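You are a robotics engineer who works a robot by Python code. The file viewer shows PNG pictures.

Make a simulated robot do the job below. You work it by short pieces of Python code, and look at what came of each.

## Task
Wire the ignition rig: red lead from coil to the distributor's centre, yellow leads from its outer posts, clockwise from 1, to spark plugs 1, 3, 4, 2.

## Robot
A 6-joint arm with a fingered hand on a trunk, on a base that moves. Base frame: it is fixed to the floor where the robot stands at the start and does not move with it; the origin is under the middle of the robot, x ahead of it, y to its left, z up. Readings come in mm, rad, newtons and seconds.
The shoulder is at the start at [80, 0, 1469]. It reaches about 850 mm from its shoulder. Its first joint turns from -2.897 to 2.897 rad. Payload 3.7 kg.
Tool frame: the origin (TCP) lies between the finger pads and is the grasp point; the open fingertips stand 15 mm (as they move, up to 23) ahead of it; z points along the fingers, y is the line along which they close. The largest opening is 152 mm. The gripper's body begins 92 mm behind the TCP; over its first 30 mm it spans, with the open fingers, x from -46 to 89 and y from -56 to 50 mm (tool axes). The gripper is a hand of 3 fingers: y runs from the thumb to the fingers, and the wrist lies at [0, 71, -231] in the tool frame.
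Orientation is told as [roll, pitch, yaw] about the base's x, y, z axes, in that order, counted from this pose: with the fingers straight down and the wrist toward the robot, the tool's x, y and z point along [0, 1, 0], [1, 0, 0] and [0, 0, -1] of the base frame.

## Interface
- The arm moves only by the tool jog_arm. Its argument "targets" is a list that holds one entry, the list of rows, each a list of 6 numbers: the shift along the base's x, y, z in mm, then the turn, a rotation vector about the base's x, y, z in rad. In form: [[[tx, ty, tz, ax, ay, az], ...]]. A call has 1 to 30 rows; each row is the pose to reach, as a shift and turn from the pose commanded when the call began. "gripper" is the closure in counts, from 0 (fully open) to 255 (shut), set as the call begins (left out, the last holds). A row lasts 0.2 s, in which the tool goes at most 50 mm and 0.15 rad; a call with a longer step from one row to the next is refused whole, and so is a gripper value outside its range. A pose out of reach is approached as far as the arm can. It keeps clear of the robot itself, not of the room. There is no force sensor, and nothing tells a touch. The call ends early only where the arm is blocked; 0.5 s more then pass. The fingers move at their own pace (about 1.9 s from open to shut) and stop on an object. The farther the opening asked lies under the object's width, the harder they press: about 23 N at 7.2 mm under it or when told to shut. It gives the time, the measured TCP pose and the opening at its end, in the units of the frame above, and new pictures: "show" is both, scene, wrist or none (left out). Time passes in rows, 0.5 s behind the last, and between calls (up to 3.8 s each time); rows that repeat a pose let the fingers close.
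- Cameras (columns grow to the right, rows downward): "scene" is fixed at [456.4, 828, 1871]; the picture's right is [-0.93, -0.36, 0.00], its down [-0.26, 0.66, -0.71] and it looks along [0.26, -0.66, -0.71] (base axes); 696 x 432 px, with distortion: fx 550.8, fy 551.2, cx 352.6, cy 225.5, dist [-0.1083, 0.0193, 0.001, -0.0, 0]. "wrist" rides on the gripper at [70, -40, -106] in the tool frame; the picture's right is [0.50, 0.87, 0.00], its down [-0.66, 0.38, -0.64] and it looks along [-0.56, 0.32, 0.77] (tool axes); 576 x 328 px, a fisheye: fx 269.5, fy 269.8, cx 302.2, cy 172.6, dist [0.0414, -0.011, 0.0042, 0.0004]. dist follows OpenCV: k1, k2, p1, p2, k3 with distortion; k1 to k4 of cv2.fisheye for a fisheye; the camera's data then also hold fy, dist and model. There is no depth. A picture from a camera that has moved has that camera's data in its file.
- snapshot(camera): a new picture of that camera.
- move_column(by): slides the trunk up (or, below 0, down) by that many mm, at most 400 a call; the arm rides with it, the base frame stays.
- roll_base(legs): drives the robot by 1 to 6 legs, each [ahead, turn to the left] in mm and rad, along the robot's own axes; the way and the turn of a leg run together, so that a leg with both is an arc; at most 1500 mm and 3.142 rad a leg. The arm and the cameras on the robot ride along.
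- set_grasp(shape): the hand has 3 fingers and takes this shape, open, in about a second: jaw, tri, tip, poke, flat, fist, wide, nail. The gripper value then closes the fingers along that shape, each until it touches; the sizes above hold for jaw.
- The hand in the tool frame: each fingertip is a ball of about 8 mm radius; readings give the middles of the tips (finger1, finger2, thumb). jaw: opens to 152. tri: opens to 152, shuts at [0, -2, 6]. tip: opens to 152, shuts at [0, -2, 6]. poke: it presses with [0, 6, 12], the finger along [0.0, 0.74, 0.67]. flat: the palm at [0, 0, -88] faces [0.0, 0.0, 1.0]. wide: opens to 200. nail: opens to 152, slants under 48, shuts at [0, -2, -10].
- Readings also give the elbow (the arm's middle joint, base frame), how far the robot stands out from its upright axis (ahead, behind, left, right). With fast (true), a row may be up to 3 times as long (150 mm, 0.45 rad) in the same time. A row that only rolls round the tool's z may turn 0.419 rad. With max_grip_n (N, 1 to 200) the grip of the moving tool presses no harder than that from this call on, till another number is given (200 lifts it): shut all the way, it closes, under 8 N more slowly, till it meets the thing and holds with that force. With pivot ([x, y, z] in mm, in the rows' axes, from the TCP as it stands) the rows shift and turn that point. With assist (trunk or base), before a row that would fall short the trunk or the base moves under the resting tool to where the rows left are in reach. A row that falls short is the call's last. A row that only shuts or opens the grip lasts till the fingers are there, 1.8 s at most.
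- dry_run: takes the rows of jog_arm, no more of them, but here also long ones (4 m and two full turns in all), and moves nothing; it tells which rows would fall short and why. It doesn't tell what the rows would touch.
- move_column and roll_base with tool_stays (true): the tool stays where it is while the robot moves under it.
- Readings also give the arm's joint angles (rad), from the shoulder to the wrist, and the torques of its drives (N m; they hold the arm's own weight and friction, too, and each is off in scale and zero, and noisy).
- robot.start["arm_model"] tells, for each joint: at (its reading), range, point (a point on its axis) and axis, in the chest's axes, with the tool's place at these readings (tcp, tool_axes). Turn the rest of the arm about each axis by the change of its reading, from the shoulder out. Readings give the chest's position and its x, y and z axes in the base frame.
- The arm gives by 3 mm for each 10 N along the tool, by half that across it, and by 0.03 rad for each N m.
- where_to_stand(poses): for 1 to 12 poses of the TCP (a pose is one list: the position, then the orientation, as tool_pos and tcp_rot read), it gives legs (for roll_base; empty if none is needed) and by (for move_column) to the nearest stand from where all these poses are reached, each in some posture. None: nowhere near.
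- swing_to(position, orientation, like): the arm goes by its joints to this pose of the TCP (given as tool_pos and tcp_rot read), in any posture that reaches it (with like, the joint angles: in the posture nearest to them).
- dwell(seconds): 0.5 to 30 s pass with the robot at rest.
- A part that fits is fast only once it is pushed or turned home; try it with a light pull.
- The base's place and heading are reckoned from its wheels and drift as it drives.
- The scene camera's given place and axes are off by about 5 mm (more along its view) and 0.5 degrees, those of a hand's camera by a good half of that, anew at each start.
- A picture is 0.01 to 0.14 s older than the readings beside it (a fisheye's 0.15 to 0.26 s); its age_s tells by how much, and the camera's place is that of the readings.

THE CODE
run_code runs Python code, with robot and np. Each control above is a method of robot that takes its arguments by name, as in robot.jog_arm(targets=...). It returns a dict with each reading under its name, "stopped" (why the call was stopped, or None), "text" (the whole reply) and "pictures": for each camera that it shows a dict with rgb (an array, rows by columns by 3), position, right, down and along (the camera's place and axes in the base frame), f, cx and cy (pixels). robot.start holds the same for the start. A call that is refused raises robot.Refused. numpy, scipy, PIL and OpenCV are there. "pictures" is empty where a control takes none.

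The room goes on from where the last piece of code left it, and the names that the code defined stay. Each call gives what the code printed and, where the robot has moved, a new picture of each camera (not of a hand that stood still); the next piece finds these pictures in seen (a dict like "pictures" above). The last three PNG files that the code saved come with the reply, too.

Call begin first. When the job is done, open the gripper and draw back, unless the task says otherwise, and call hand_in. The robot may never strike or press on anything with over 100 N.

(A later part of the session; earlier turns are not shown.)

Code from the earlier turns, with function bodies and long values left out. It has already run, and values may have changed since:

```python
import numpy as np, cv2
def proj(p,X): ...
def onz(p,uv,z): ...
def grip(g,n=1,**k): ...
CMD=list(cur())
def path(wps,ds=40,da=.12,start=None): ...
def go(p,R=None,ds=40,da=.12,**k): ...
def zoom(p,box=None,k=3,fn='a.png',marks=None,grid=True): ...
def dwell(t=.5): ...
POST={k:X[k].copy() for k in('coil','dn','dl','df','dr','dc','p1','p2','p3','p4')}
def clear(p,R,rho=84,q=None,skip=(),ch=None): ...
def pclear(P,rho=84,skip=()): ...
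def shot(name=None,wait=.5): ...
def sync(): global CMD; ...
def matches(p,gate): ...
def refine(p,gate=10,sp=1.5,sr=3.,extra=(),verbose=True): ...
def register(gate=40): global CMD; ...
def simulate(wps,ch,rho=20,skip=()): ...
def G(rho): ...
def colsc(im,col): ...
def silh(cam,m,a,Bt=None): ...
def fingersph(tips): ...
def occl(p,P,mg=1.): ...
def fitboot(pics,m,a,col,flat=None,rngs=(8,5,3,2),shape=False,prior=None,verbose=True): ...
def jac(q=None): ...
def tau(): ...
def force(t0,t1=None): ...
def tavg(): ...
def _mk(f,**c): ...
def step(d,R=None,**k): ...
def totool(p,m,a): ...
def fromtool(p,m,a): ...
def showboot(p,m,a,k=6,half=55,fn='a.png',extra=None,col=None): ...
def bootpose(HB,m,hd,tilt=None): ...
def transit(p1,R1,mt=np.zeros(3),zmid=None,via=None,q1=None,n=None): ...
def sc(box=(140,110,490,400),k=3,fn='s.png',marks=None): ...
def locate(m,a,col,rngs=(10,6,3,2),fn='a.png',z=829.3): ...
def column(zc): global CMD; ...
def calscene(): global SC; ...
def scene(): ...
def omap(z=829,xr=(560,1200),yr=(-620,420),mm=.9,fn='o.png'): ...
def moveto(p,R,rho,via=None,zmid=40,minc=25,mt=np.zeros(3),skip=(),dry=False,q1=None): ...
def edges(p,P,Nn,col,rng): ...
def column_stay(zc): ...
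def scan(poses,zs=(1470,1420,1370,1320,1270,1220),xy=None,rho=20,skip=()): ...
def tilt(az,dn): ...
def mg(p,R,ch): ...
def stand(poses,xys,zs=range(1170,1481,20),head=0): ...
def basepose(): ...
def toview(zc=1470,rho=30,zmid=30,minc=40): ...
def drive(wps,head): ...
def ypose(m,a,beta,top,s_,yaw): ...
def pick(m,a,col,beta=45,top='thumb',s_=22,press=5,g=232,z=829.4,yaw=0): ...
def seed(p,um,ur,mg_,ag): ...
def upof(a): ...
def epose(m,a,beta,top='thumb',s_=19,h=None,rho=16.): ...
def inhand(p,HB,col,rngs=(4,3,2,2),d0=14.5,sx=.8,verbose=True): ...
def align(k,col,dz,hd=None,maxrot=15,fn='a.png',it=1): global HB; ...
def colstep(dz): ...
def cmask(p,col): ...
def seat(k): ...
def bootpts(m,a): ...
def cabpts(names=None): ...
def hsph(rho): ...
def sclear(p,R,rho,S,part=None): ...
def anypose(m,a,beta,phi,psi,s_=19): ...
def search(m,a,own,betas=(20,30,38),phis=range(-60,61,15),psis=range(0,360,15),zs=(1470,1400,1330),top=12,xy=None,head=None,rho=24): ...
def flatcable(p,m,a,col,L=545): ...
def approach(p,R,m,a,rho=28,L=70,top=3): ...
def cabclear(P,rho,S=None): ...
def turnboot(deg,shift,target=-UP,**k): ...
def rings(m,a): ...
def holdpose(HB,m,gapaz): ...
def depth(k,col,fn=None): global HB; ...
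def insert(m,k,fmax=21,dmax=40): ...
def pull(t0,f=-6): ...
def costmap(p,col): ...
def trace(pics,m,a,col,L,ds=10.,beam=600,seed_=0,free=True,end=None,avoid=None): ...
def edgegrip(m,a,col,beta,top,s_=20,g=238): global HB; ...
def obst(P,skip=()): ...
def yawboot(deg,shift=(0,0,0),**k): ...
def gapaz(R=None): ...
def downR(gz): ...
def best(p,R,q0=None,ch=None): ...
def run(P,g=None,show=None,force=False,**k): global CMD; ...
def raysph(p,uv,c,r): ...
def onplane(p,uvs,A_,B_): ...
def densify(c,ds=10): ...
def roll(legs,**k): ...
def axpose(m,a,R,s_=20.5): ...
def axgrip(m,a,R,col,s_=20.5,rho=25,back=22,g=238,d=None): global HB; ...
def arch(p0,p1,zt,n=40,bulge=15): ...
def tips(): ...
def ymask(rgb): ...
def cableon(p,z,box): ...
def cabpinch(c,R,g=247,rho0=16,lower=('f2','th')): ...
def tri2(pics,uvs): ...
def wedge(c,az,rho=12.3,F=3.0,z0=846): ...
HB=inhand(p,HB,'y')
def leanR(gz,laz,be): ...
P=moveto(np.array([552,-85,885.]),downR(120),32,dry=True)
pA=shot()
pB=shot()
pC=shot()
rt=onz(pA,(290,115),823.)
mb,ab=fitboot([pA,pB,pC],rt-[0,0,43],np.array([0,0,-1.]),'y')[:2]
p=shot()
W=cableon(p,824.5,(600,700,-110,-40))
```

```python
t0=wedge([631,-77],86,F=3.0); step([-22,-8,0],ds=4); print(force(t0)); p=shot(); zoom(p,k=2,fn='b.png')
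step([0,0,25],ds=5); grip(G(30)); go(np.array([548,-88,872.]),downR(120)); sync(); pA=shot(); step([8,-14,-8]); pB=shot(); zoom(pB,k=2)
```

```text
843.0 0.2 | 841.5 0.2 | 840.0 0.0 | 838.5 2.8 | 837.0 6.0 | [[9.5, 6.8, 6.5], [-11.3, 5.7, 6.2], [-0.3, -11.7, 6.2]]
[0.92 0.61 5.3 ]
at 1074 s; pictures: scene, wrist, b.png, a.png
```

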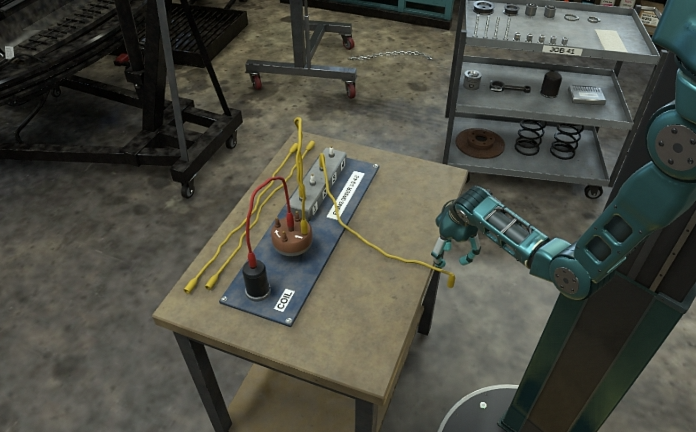

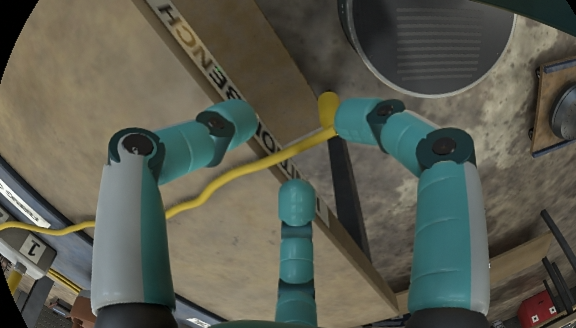

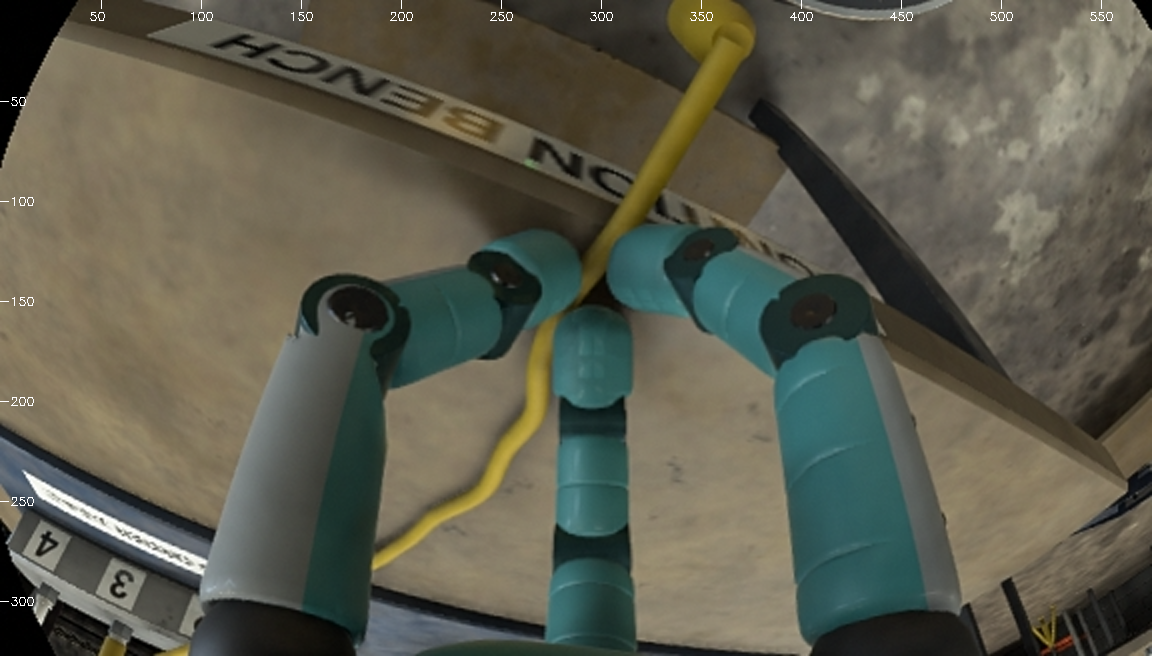

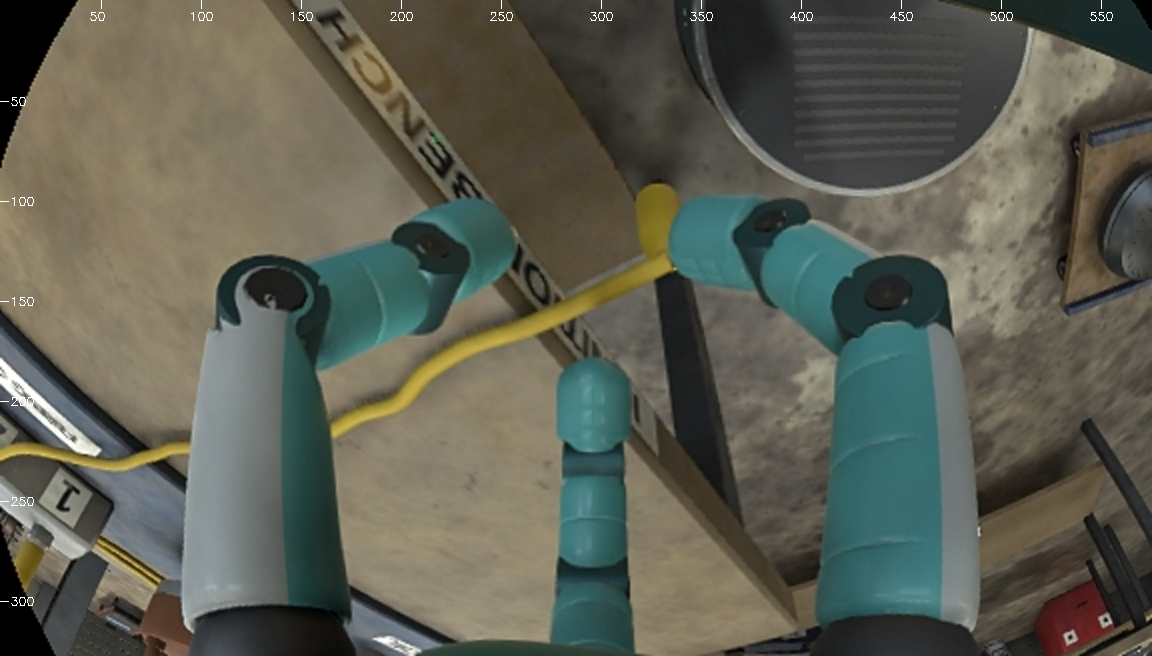

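```python
rt=onz(pB,(333,130),821.); print(rt)
go(np.array([rt[0],rt[1],862.]),downR(118)); pC=shot()
mb,ab=fitboot([pA,pB,pC],rt-[0,0,43],np.array([0,0,-1.]),'y')[:2]
R=downR(118); pp=axpose(mb,np.array([0,0,-1.]),R); pp=pp[0] if isinstance(pp,tuple) else pp
c=clear(pp,R,25); print(c); assert c[0]>4
p=axgrip(mb,np.array([0,0,-1.]),R,'y')
```

```text
[542.13 -81.13 821.  ]
boot [541.   -81.97 780.35] [-0.02 -0.03 -1.  ] az -115.3 n [44, 28, 45] res 0.3 
(np.float64(18.2), 'table')
(np.float64(0.4), np.float64(0.06), (np.float64(24.5), 'table')) (np.float64(18.2), 'table')
boot [541.24 -81.6  779.25] [-0.   -0.01 -1.  ] az -97.1 n [47] res 0.08 
F [-0.79  1.24  2.55] [-0.05  0.44  0.65]
boot [541.69 -80.46 778.77] [-0.01 -0.02 -1.  ] az -107.2 n [47] res 0.09 
resid [ 0.44  0.38 -0.52]
17.6 [[11.2, 5.8, 4.6], [-10.7, 6.7, 5.9], [-0.3, -14.6, 4.7]] [-0.39  0.49  0.51]
inhand m [-0.84 -1.94 21.83] a [-0.02 -0.02  1.  ] beta 1.6 s [17.63 15.87 16.89] d [13.81 13.18 12.98] n 20 world [544.38 -81.18 781.71] [ 0.03 -0.   -1.  ]
at 1083 s; pictures: scene, wrist, a.png
```

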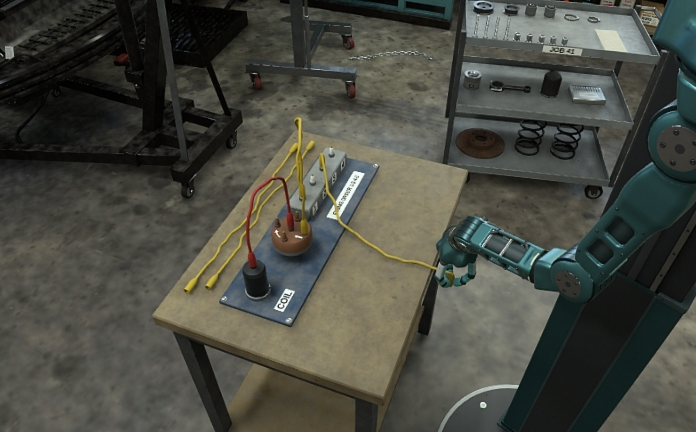

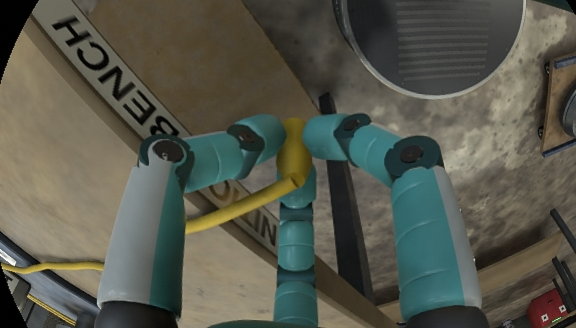

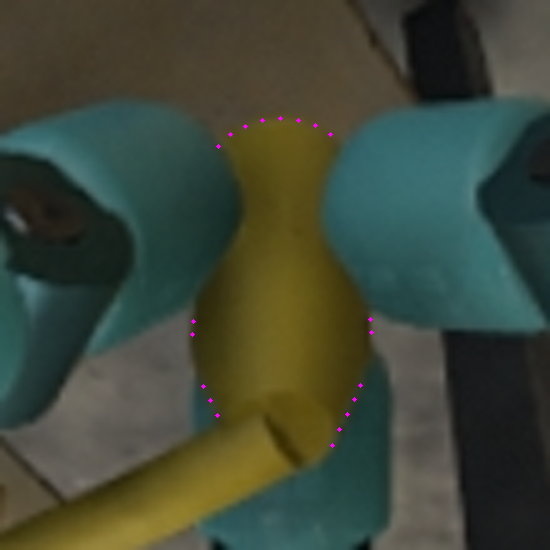

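```python
grip(G(21)); step([0,0,4.5]); grip(238); dwell(0.5); p=shot(); HB=(HB[0]+[0,0,4],HB[1]); HB=inhand(p,HB,'y'); print(tips())
```

```text
inhand m [-0.44 -1.62 27.53] a [ 0.   -0.05  1.  ] beta 2.7 s [22.36 23.24 21.02] d [14.87 14.01 13.39] n 18 world [543.2  -81.62 780.65] [ 0.02 -0.04 -1.  ]
[[12.2, 7.1, 5.5], [-12.6, 6.6, 4.7], [0.0, -14.0, 5.9]]
at 1088 s; pictures: scene, wrist
```

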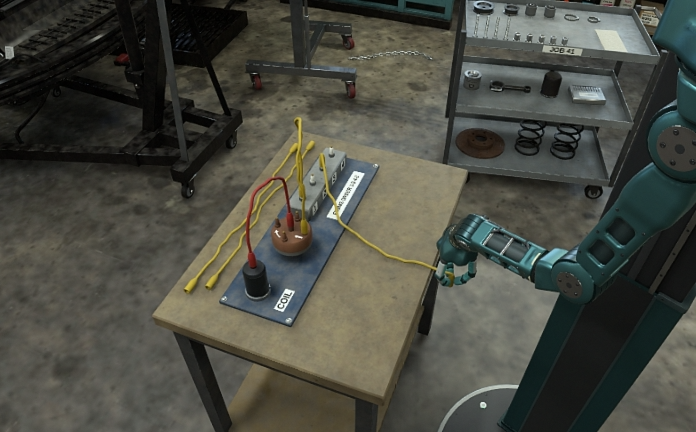

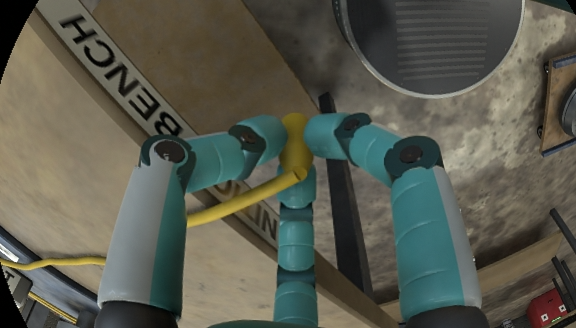

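```python
P=path([(np.array([545,-81,890.]),downR(115)),(np.array([600,-15,920.]),downR(98)),(np.array([660,45,925.]),downR(82))],ds=15)
print(pclear(P,14)); run(P); p=shot(); HB=inhand(p,HB,'y'); sc((140,110,560,400))
for xy,hd,ps in [((270,245),68.4,[(np.array([660,45,925.]),downR(82)),(np.array([725,95,925.]),downR(60))]),((335,420),68.4,[(np.array([725,95,925.]),downR(60))]),((440,560),35,[(np.array([725,95,925.]),downR(60))]),((580,595),0,[(np.array([725,95,925.]),downR(60)),(np.array([790,110,950.]),downR(30))])]:
    print(xy,hd,[(a,c) for a,b,c in stand(ps,[xy],(1370,1400,1440,1475),np.radians(hd))])
```

```text
(np.float64(0.33), np.float64(0.08), (np.float64(24.9), 'table'))
inhand m [ 0.9  -2.06 25.21] a [ 0.06 -0.04  1.  ] beta 4.2 s [19.36 21.64 18.8 ] d [15.   14.48 12.76] n 19 world [656.84  43.28 898.2 ] [-0.07 -0.03 -1.  ]
(270, 245) 68.4 [(0.34, 1475), (0.29, 1440), (0.18, 1400), (0.1, 1370)]
(335, 420) 68.4 [(0.44, 1400), (0.41, 1370), (0.22, 1440), (-1.0, 1475)]
(440, 560) 35 [(0.59, 1370), (0.48, 1400), (0.27, 1440), (-1.0, 1475)]
(580, 595) 0 [(0.49, 1475), (0.41, 1440), (0.3, 1400), (0.23, 1370)]
at 1093 s; pictures: scene, wrist, s.png
```

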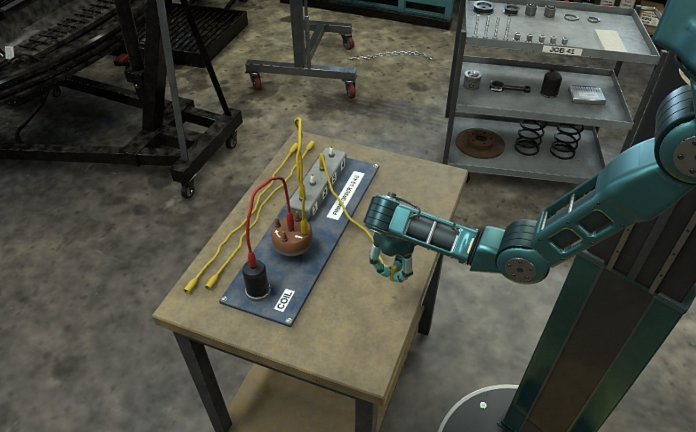

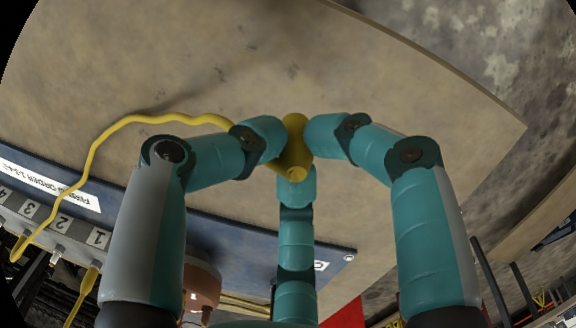

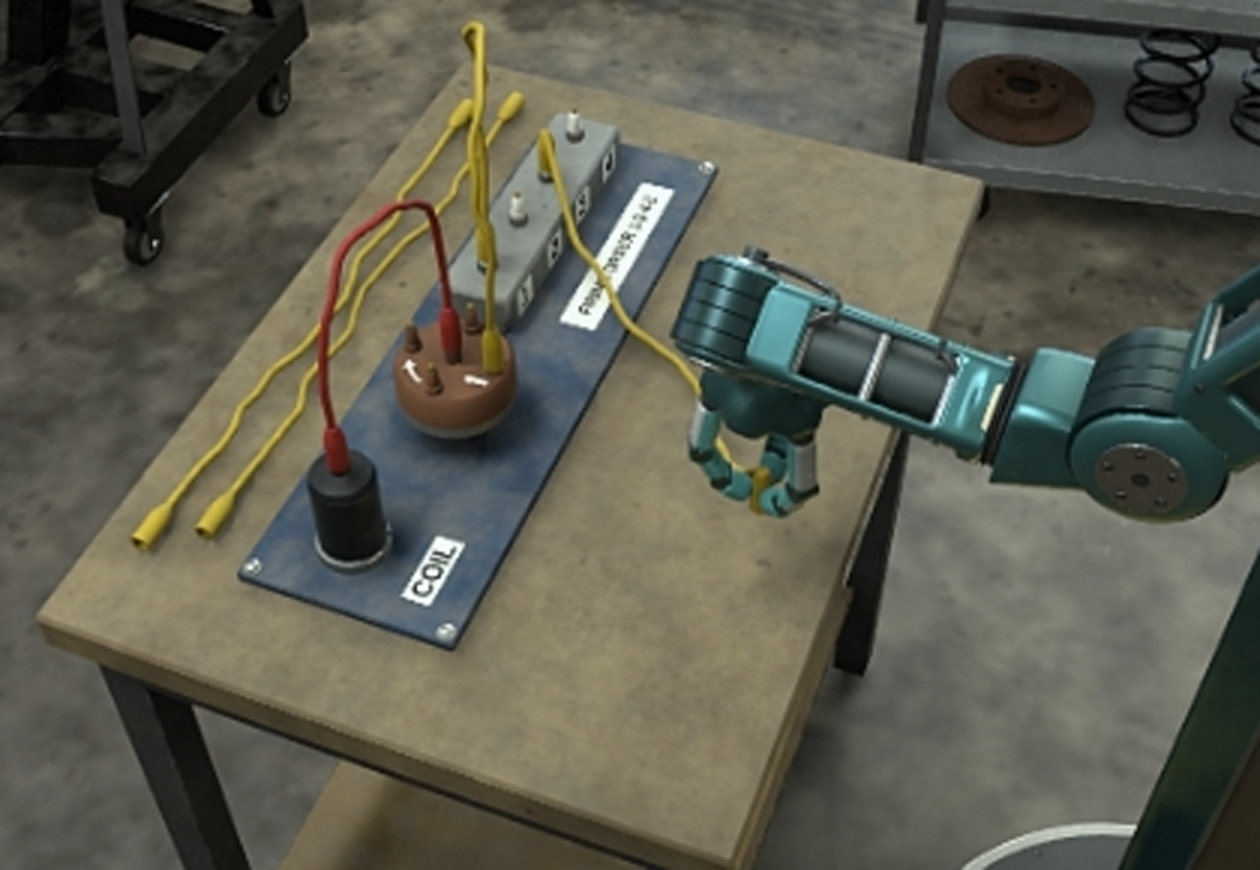

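```python
print(CMD[0],gapaz())
r=roll([[180,0]],tool_stays=True); print(r['stopped'] if isinstance(r,dict) else r, CMD[0],gapaz(),basepose())
go(np.array([720,90,925.]),downR(62),ds=15)
step([0,0,60]); column(1410); print(CMD[0])
r=roll([[195,0]],tool_stays=True); print(r['stopped'] if isinstance(r,dict) else r, CMD[0],gapaz(),basepose())
p=shot(); HB=inhand(p,HB,'y')
```

```text
[660.  45. 925.] 82.0
base [278.69 231.04   1.2 ]
None [659.18  45.86 922.35] 82.19861110112201 (np.float64(278.68557208644984), np.float64(231.04262255539496), np.float64(1.1974371648132722))
[720.   90.  919.8]
STOPPED: stopped in leg 1: the robot was blocked (the scanner: something stands in the base's way); the commanded pose is now the measured one
base [328.54 360.1    1.2 ]
None [723.07  94.06 919.07] 62.025279831111526 (np.float64(328.54377320286073), np.float64(360.09493668201384), np.float64(1.1956344024115535))
inhand m [ 0.63 -2.12 25.33] a [ 0.04 -0.04  1.  ] beta 3.2 s [19.76 21.73 18.91] d [14.89 13.81 12.69] n 20 world [721.5   92.45 893.74] [-0.05 -0.02 -1.  ]
at 1113 s; pictures: scene, wrist
```

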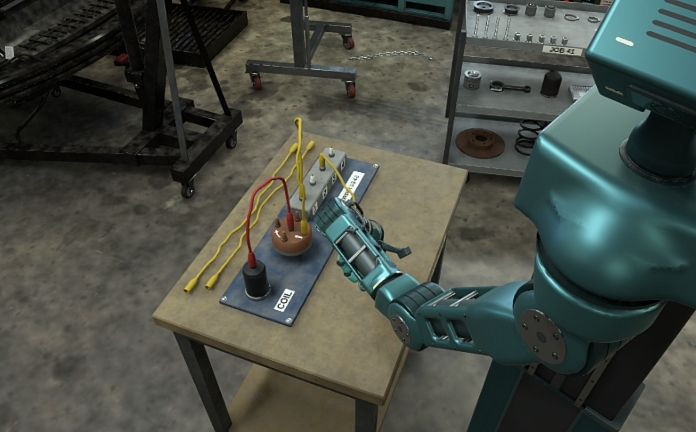

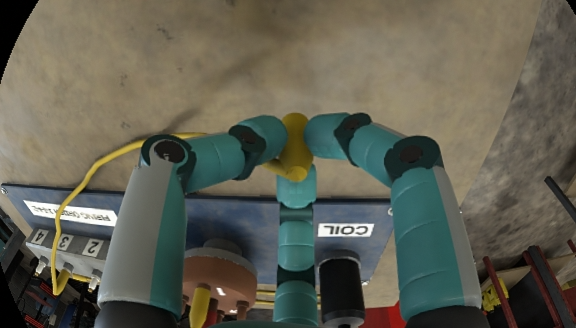

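```python
go(np.array([708,110,925.]),downR(58),ds=15)
r=roll([[0,np.radians(16)],[85,0]],tool_stays=True); print(CMD[0],gapaz(),basepose())
x,y,h=basepose()
for hh in (68,45,20,0):
    cx_,cy_=x+275*np.sin(np.radians(68)),y-275*np.cos(np.radians(68))
    xy=(cx_-275*np.sin(np.radians(hh)),cy_+275*np.cos(np.radians(hh)))
    print(hh,np.round(xy),round(np.hypot(xy[0]-593,xy[1]-300)),[(a,c) for a,b,c in stand([(CMD[0],CMD[1])],[xy],(1370,1410),np.radians(hh))])
```

```text
STOPPED: stopped in leg 1: the robot was blocked (the scanner: something stands in the base's way); the commanded pose is now the measured one
base [328.64 360.09   1.21]
[707.8  109.73 924.15] 58.07621991853479 (np.float64(328.64373967619713), np.float64(360.0923474333454), np.float64(1.2144225126323032))
68 [329. 360.] 271 [(0.31, 1410), (0.2, 1370)]
45 [389. 452.] 254 [(0.43, 1410), (0.32, 1370)]
20 [490. 515.] 239 [(0.52, 1410), (0.4, 1370)]
0 [584. 532.] 232 [(0.57, 1410), (0.44, 1370)]
at 1119 s; pictures: scene, wrist
```

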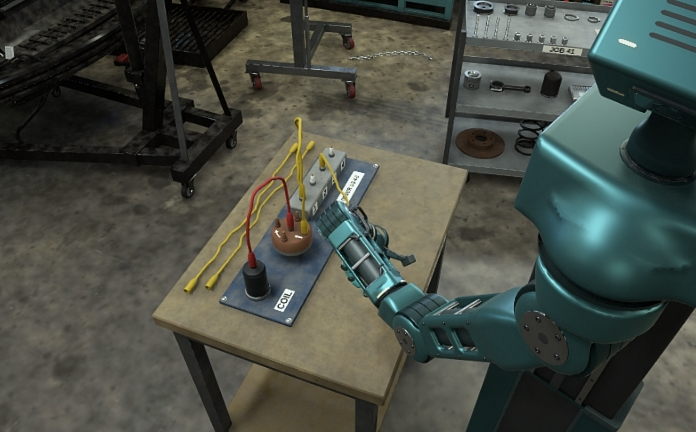

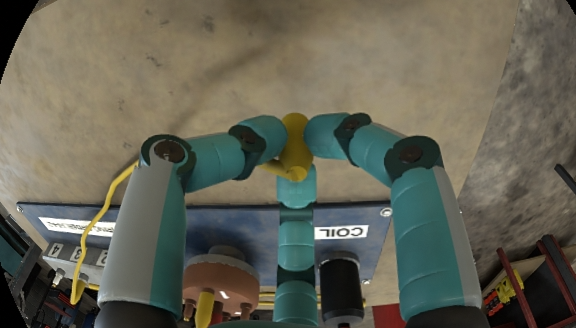

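```python
r=robot.snapshot(camera='scene'); print(r['text'][:1500])
r2=robot.dwell(seconds=0.5); print(r2['text'][:1800])
s=scene()
for nm,pts in [('corner',[(593,300,821),(593,300,790),(615,275,0)])]:
    print([np.round(proj(s,np.array(q_,float))).tolist() for q_ in pts])
sc((330,200,696,432),k=3)
```

```text
taken
t: 1119.2
tool_pos: [711.1, 119.2, 923.7]
tcp_rot: [-0.001, 0.001, 1.04]
finger_gap: 16.8
shape: jaw
fingertips: [[12.2, 7.1, 5.5], [-10.8, 7.6, 4.4], [0.0, -14.0, 5.9]]
joint angles: [1.815, 0.545, 0.0, 1.237, -0.705, -1.702, -1.738]
joint torques: [-0.36, 12.78, -0.25, 5.23, -0.59, 0.06, -0.04]
elbow: [529.4, 324.7, 1136.5]
trunk travel left (down, up): [-769.0, 71.0]
robot x, y, heading: [327.4, 360.5, 1.244]
stands out: [268.0, 268.0, 304.0, 506.0]
chest position: [325.9, 360.6, 1408.4]
chest axes: [[0.3245, 0.9459, 0.0], [-0.9459, 0.3245, 0.0002], [0.0002, -0.0001, 1.0]]
[[382.0, 399.0], [381.0, 406.0], [367.0, 510.0]]
at 1119 s; pictures: scene, wrist, s.png
```

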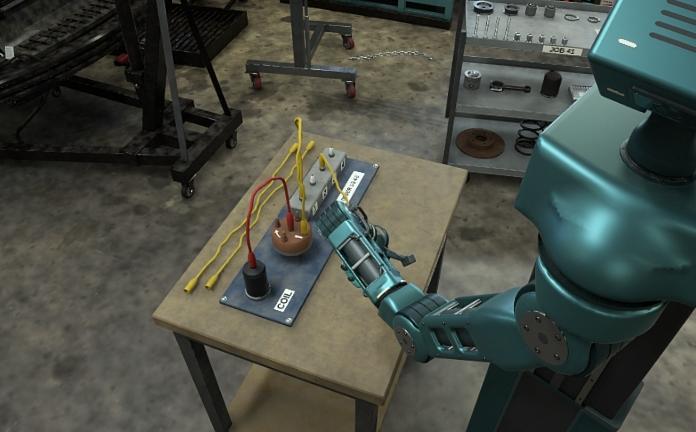

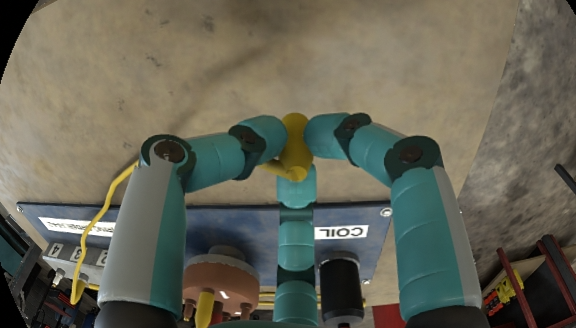

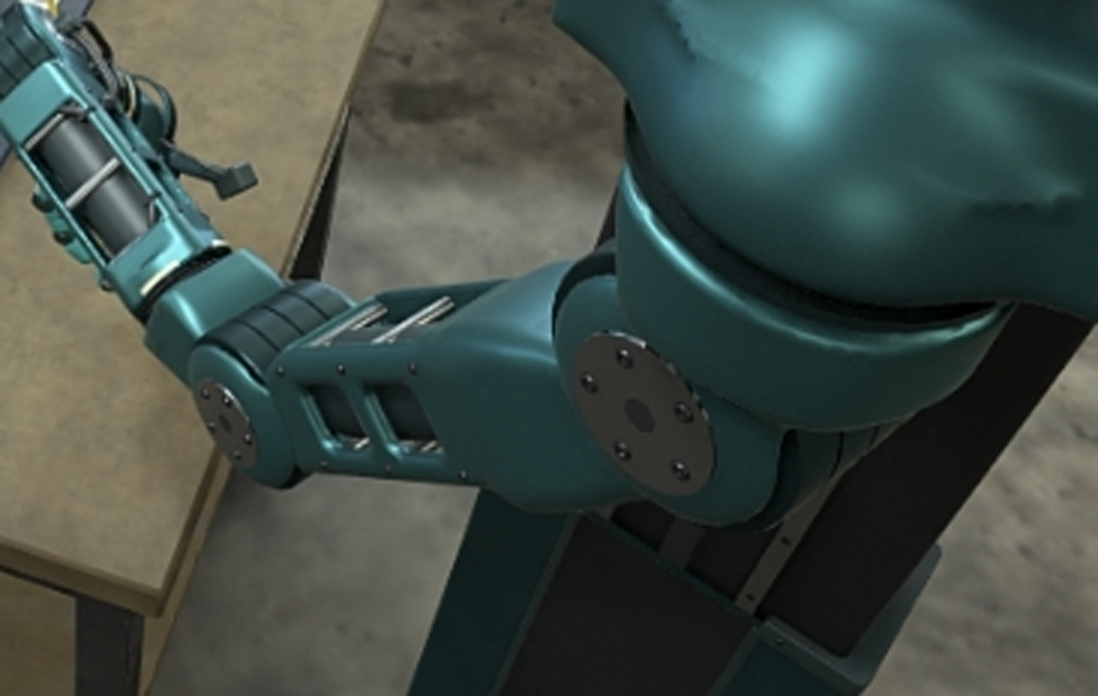

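```python
r=roll([[-110,0]],tool_stays=True); print(CMD[0],gapaz(),basepose())
r=roll([[0,np.radians(22)]],tool_stays=True); print(CMD[0],gapaz(),basepose(),shot()['tips'].tolist())
```

```text
base [291.27 257.33   1.22]
[708.21 109.64 924.96] 58.10288477310061 (np.float64(291.27032255929), np.float64(257.3255838713568), np.float64(1.2147387249378045))
base [291.27 257.43   1.6 ]
[707.87 111.85 924.58] 58.28225546513917 (np.float64(291.2729118079584), np.float64(257.4255503446933), np.float64(1.6024352949562388)) [[12.2, 7.1, 5.5], [-10.8, 7.6, 4.4], [0.0, -14.0, 5.9]]
at 1132 s; pictures: scene, wrist
```

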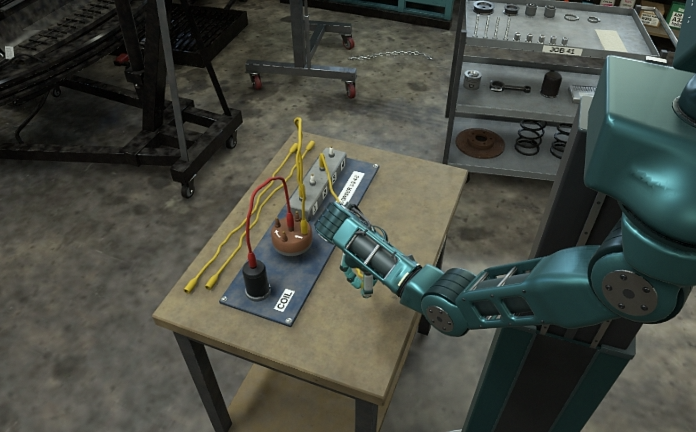

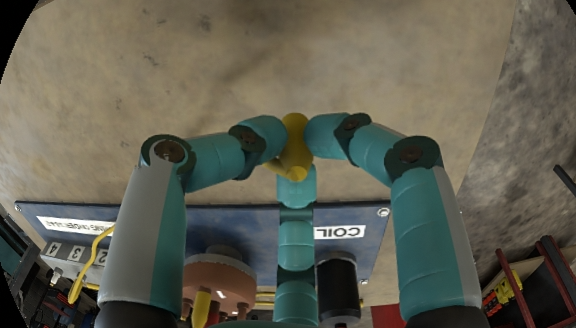

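```python
r=roll([[85,0],[270*np.radians(46),-np.radians(46)]],tool_stays=True); print(CMD[0],gapaz(),basepose())
if np.linalg.norm(CMD[0][:2]-[708,110])<15 and basepose()[2]<0.9:
    r=roll([[270*basepose()[2],-basepose()[2]]],tool_stays=True); print(CMD[0],gapaz(),basepose())
p=shot(); print(p['tips'].tolist())
```

```text
base [362.09 546.99   0.83]
[718.9  129.15 924.51] 59.913867796315884 (np.float64(362.0941708010497), np.float64(546.9888927667503), np.float64(0.8317624314237404))
[[12.2, 7.1, 5.5], [-10.8, 7.6, 4.4], [0.0, -14.0, 5.9]]
at 1144 s; pictures: scene, wrist
```

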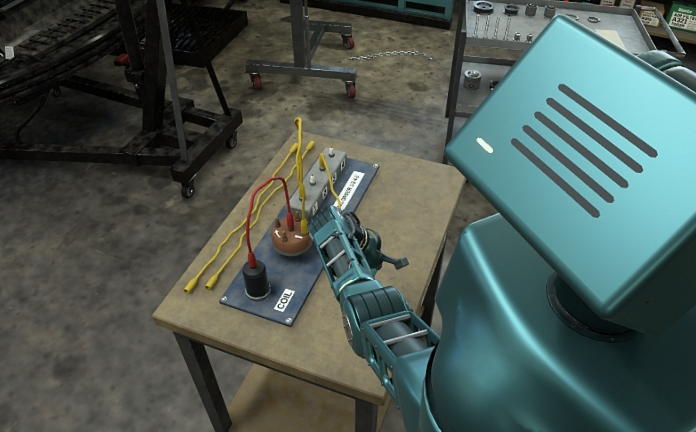

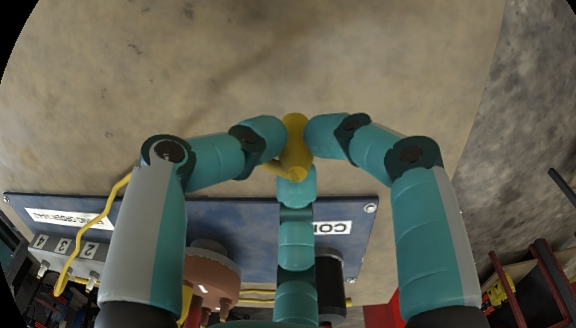

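```python
go(np.array([722,108,925.]),downR(52),ds=10)
h=basepose()[2]
r=roll([[250*h,-h]],tool_stays=True); print(CMD[0],gapaz(),basepose())
p=shot(); print(p['tips'].tolist())
```

```text
Traceback (most recent call last):
  File "code196", line 1, in <module>
    go(np.array([722,108,925.]),downR(52),ds=10)
    ~~^^^^^^^^^^^^^^^^^^^^^^^^^^^^^^^^^^^^^^^^^^
  File "code5", line 43, in go
    def go(p,R=None,ds=40,da=.12,**k): return run(path([(p,R)],ds,da),**k)
                                              ~~~^^^^^^^^^^^^^^^^^^^^^^^^^
  File "code105", line 7, in run
    if (mm<0.0 or jump>0.5) and not force: raise Exception(f'path bad margin {mm} jump {jump}')
                                           ^^^^^^^^^^^^^^^^^^^^^^^^^^^^^^^^^^^^^^^^^^^^^^^^^^^^
Exception: path bad margin -9 jump 9
at 1144 s; pictures: none, as the robot has not moved
```

```python
h=basepose()[2]
r=roll([[240*h,-h]],tool_stays=True); print(CMD[0],gapaz(),basepose())
p=shot(); print(p['tips'].tolist())
```

```text
base [543.86 628.41   0.02]
[733.38 135.96 924.58] 60.8774447447596 (np.float64(543.8633000168744), np.float64(628.4097357009819), np.float64(0.01931902807786691))
[[12.2, 7.1, 5.5], [-10.8, 7.6, 4.4], [0.0, -14.0, 5.9]]
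at 1154 s; pictures: scene, wrist
```

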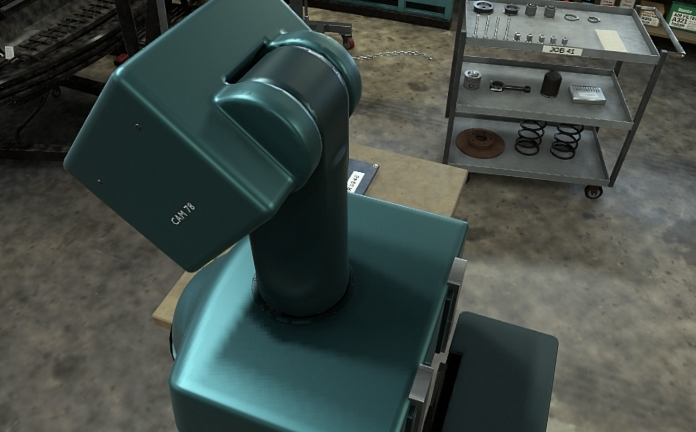

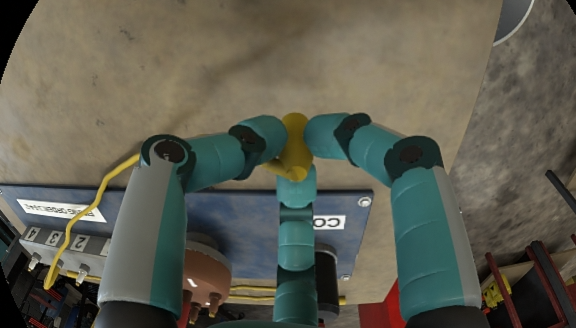

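```python
register(40); sync(); print(CMD[0],basepose())
go(np.array([775,105,930.]),downR(38),ds=10)
x,y,h=basepose()
r=roll([[0,-h-0.02],[230,0]],tool_stays=True); print(CMD[0],gapaz(),basepose())
go(np.array([785,105,930.]),downR(20),ds=10)
r=roll([[210,0]],tool_stays=True); print(CMD[0],gapaz(),basepose())
p=shot(); print(p['tips'].tolist())
```

```text
register n 29 dtheta -5.9 shift [-8.08 -8.91  0.  ]
[726.61 127.63 924.58] (np.float64(539.9230610622204), np.float64(621.1880688924413), np.float64(0.013525521831507998))
base [773.75 615.05  -0.03]
[776.91 103.8  928.74] 37.46542296724089 (np.float64(773.7462083772596), np.float64(615.0532681874863), np.float64(-0.02638883458344634))
base [986.   610.21  -0.02]
[789.48 104.51 929.29] 20.25402785544319 (np.float64(985.9993385183661), np.float64(610.2046864049007), np.float64(-0.02208908630352446))
[[12.2, 7.1, 5.5], [-10.8, 7.6, 4.4], [0.0, -14.0, 5.9]]
at 1173 s; pictures: scene, wrist
```

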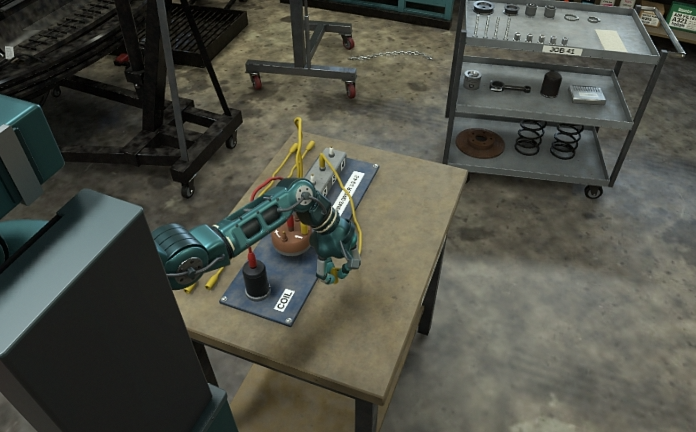

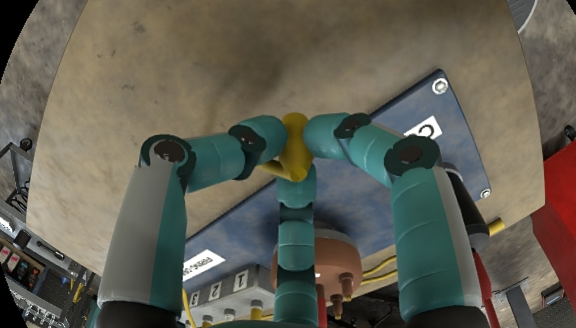

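```python
p=shot(); HB=inhand(p,HB,'y')
ps=[(CMD[0],CMD[1])]+[holdpose(HB,POST['dl']+d,4) for d in ([-70,40,25],[0,0,25],[0,0,-32])]
for hd in (0,-20,-40,-60,-90):
    print(hd,[(a,c) for a,b,c in stand(ps,[basepose()[:2]],(1370,1410,1440,1475),np.radians(hd))])
```

```text
inhand m [ 0.78 -2.43 25.23] a [ 0.06 -0.05  1.  ] beta 4.7 s [19.44 22.   18.71] d [15.25 13.57 12.56] n 18 world [786.97 104.4  904.06] [-0.07  0.04 -1.  ]
0 [(0.01, 1370), (-1.0, 1475), (-1.0, 1440), (-1.0, 1410)]
-20 [(0.34, 1370), (0.22, 1410), (-0.15, 1440), (-1.0, 1475)]
-40 [(0.36, 1410), (0.34, 1440), (0.25, 1370), (0.04, 1475)]
-60 [(0.36, 1440), (0.32, 1475), (0.28, 1410), (0.18, 1370)]
-90 [(0.39, 1475), (0.29, 1440), (0.21, 1410), (0.11, 1370)]
at 1174 s; pictures: scene, wrist
```

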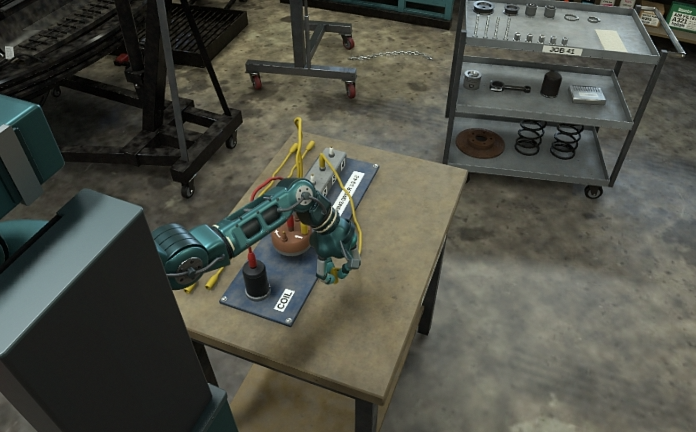

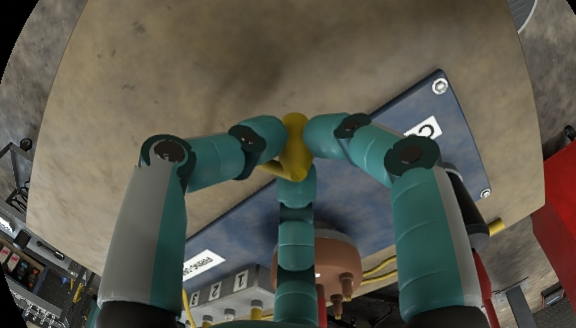

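```python
r=roll([[0,np.radians(-74)]],tool_stays=True); print(CMD[0],gapaz(),basepose())
column(1472); print(CMD[0])
register(40); sync(); print(CMD[0],basepose())
p=refine(shot()); HB=inhand(p,HB,'y'); zoom(p,k=2); sc()
```

```text
base [986.01 610.4   -1.26]
[814.04  95.68 929.3 ] 22.970262415142013 (np.float64(986.0056952040592), np.float64(610.4045853607433), np.float64(-1.2651174516408605))
[814.04  95.68 992.8 ]
register n 92 dtheta -13.1 shift [-12.8    0.64  -0.11]
[800.96  97.17 993.33] (np.float64(980.2984109947594), np.float64(608.7764716202712), np.float64(-1.2782200763996365))
refine n 91 d [ 0.12  0.47 -1.34 -1.67 -1.7  -0.5 ] res 0.22 tcp shift [ 0.27  0.26 -1.16]
inhand m [ 1.16 -2.37 25.06] a [ 0.07 -0.05  1.  ] beta 5.1 s [20.46 21.94 18.63] d [14.12 13.71 12.51] n 19 world [798.73  97.7  966.9 ] [-0.07  0.05 -1.  ]
at 1190 s; pictures: scene, wrist, a.png, s.png
```

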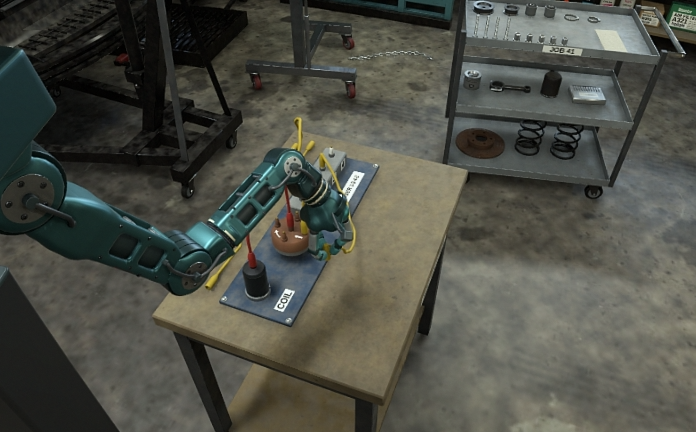

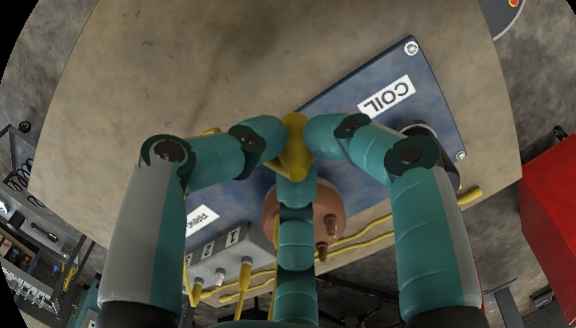

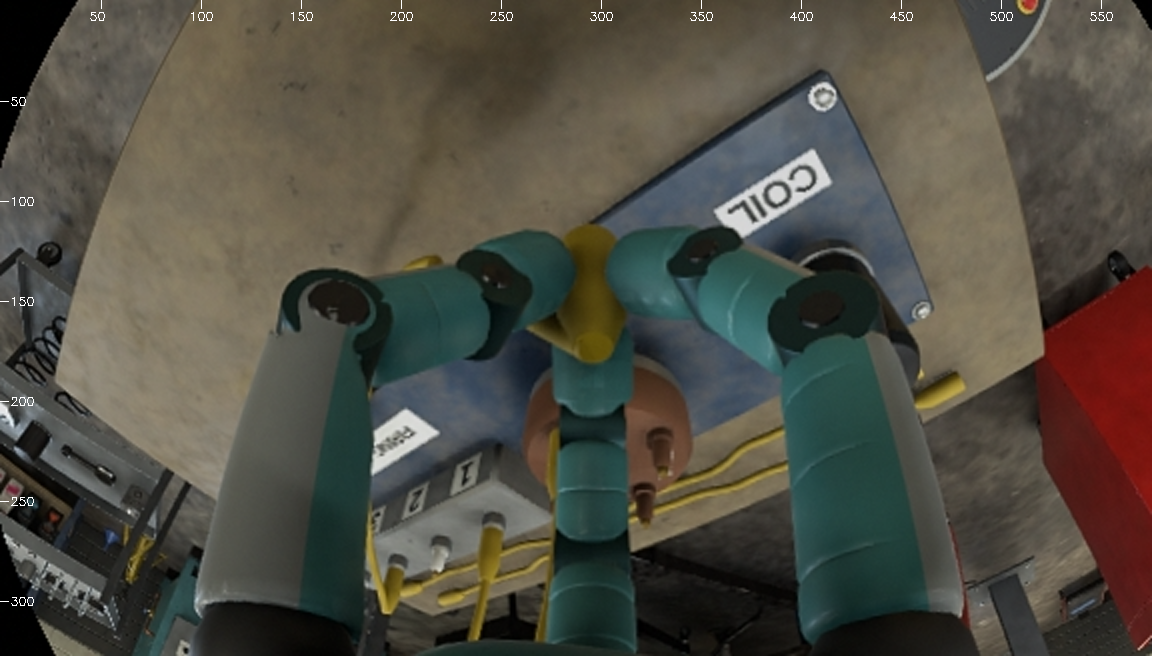

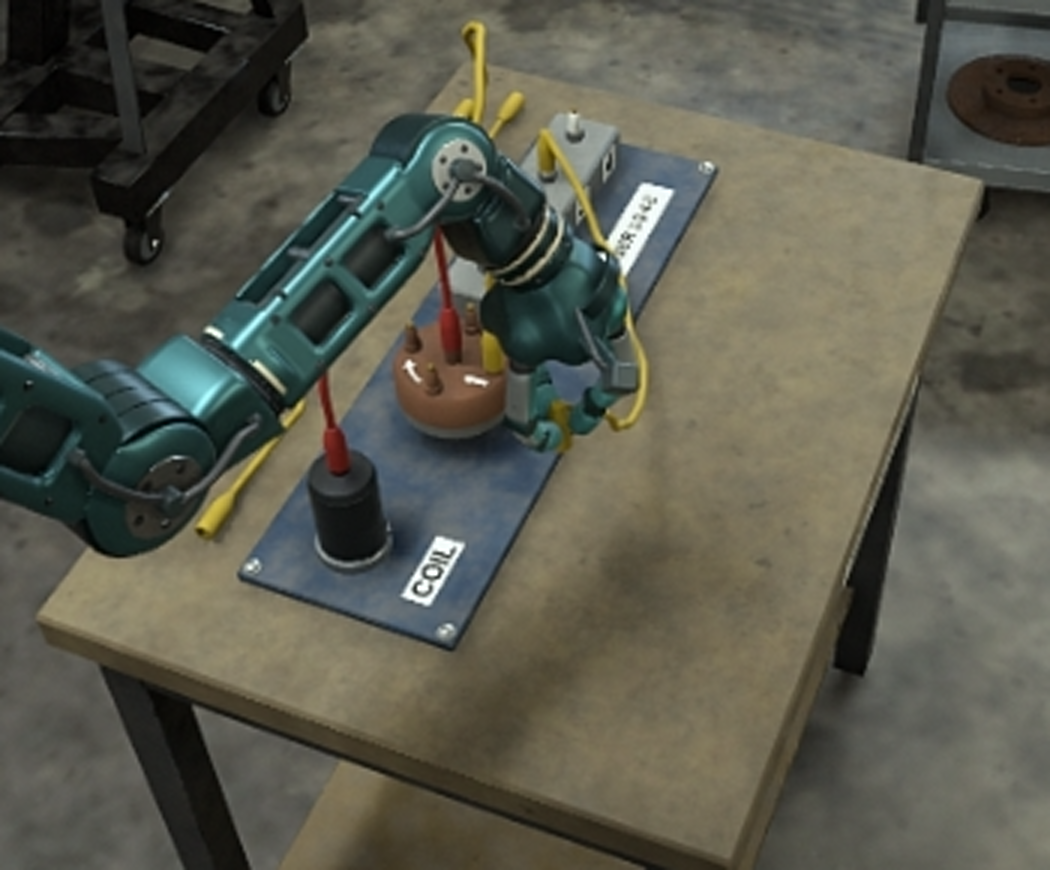

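```python
W=[holdpose(HB,np.array(q_,float),g_) for q_,g_ in (((850,95,953),10),((895,78,953),5))]
P=path(W,ds=12); print(pclear(P,14),cabclear(P,14,cabpts(['red'])),cabclear(P,14,cabpts(['A']))); run(P)
p=shot(); zoom(p,k=2); sc((180,100,440,340),k=4)
```

```text
(np.float64(0.4), np.float64(0.06), (np.float64(46.1), 'coil')) [95. 87. 80. 73. 65. 57. 48. 39. 31. 22.] [52. 46. 41. 37. 34. 27. 21. 15. 10.  7.]
at 1193 s; pictures: scene, wrist, a.png, s.png
```

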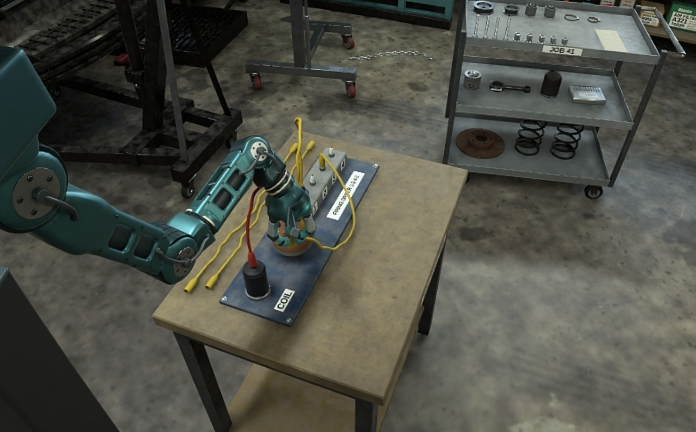

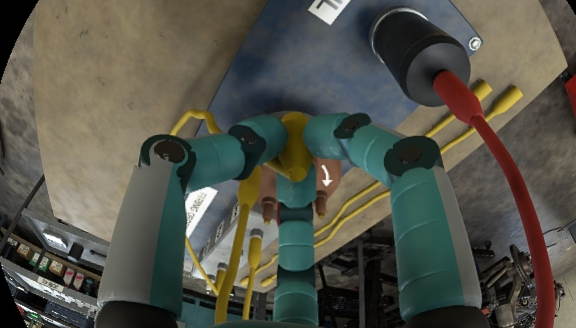

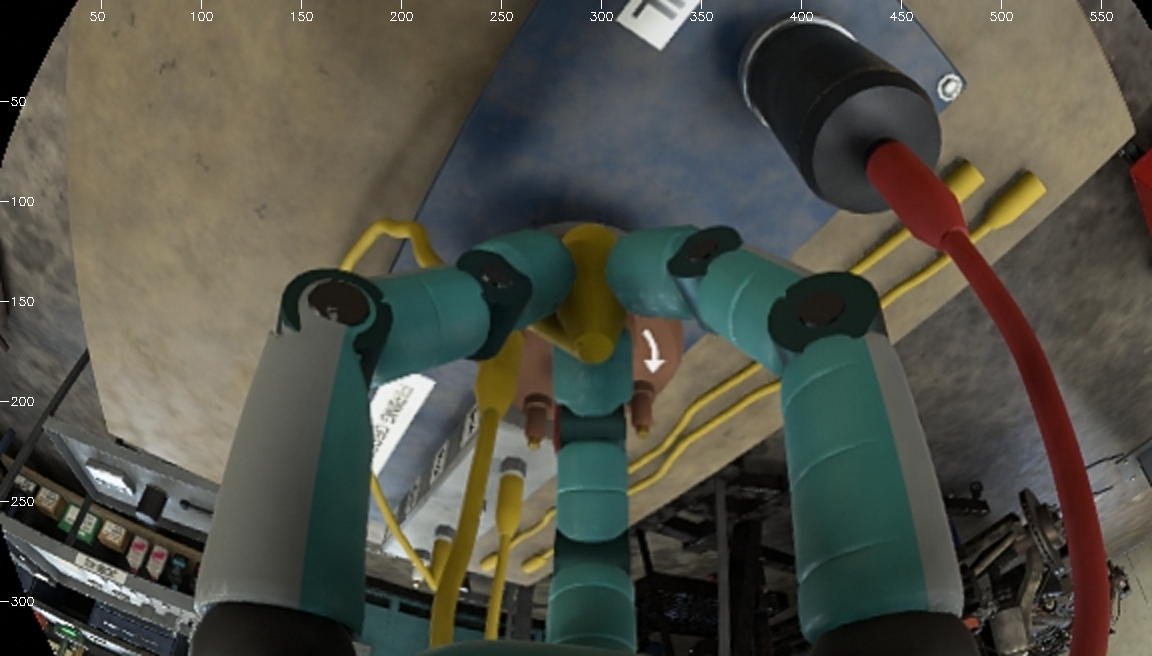

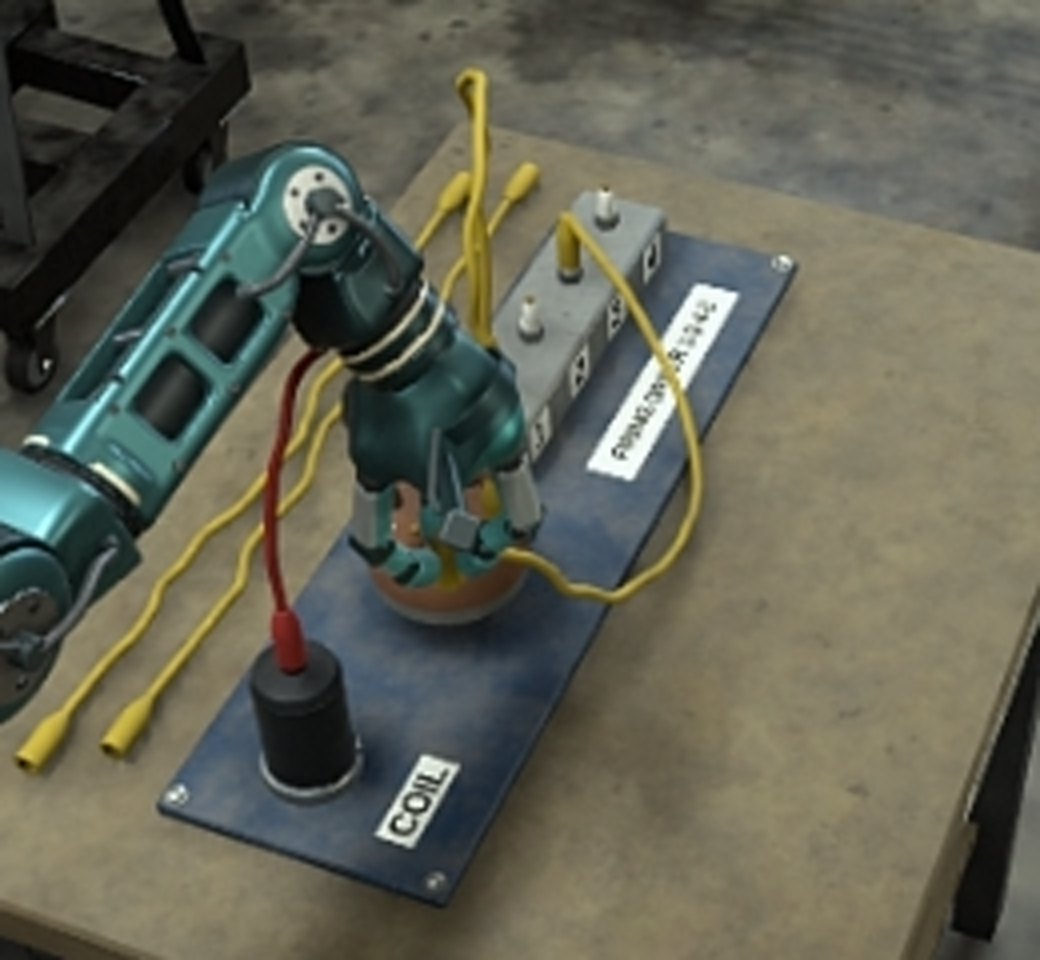

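```python
t0=tau()
W=[holdpose(HB,np.array(q_,float),g_) for q_,g_ in (((928,64,951),4),)]
P=path(W,ds=8); print(pclear(P,14)); run(P); p=shot(); sc((180,100,440,340),k=4,fn='b.png'); print(force(t0))
W=[holdpose(HB,POST['dl']+[0,0,20],4)]
P=path(W,ds=8); print(pclear(P,14,('dl',))); run(P); print(force(t0))
p=shot(); zoom(p,k=2); sc((180,100,440,340),k=4)
```

```text
(np.float64(0.37), np.float64(0.02), (np.float64(36.2), 'dl'))
[-0.06 -0.08 -0.52]
(np.float64(0.38), np.float64(0.05), (np.float64(12.4), 'dc'))
[-0.74  0.93 -2.87]
at 1197 s; pictures: scene, wrist, b.png, a.png, s.png
```

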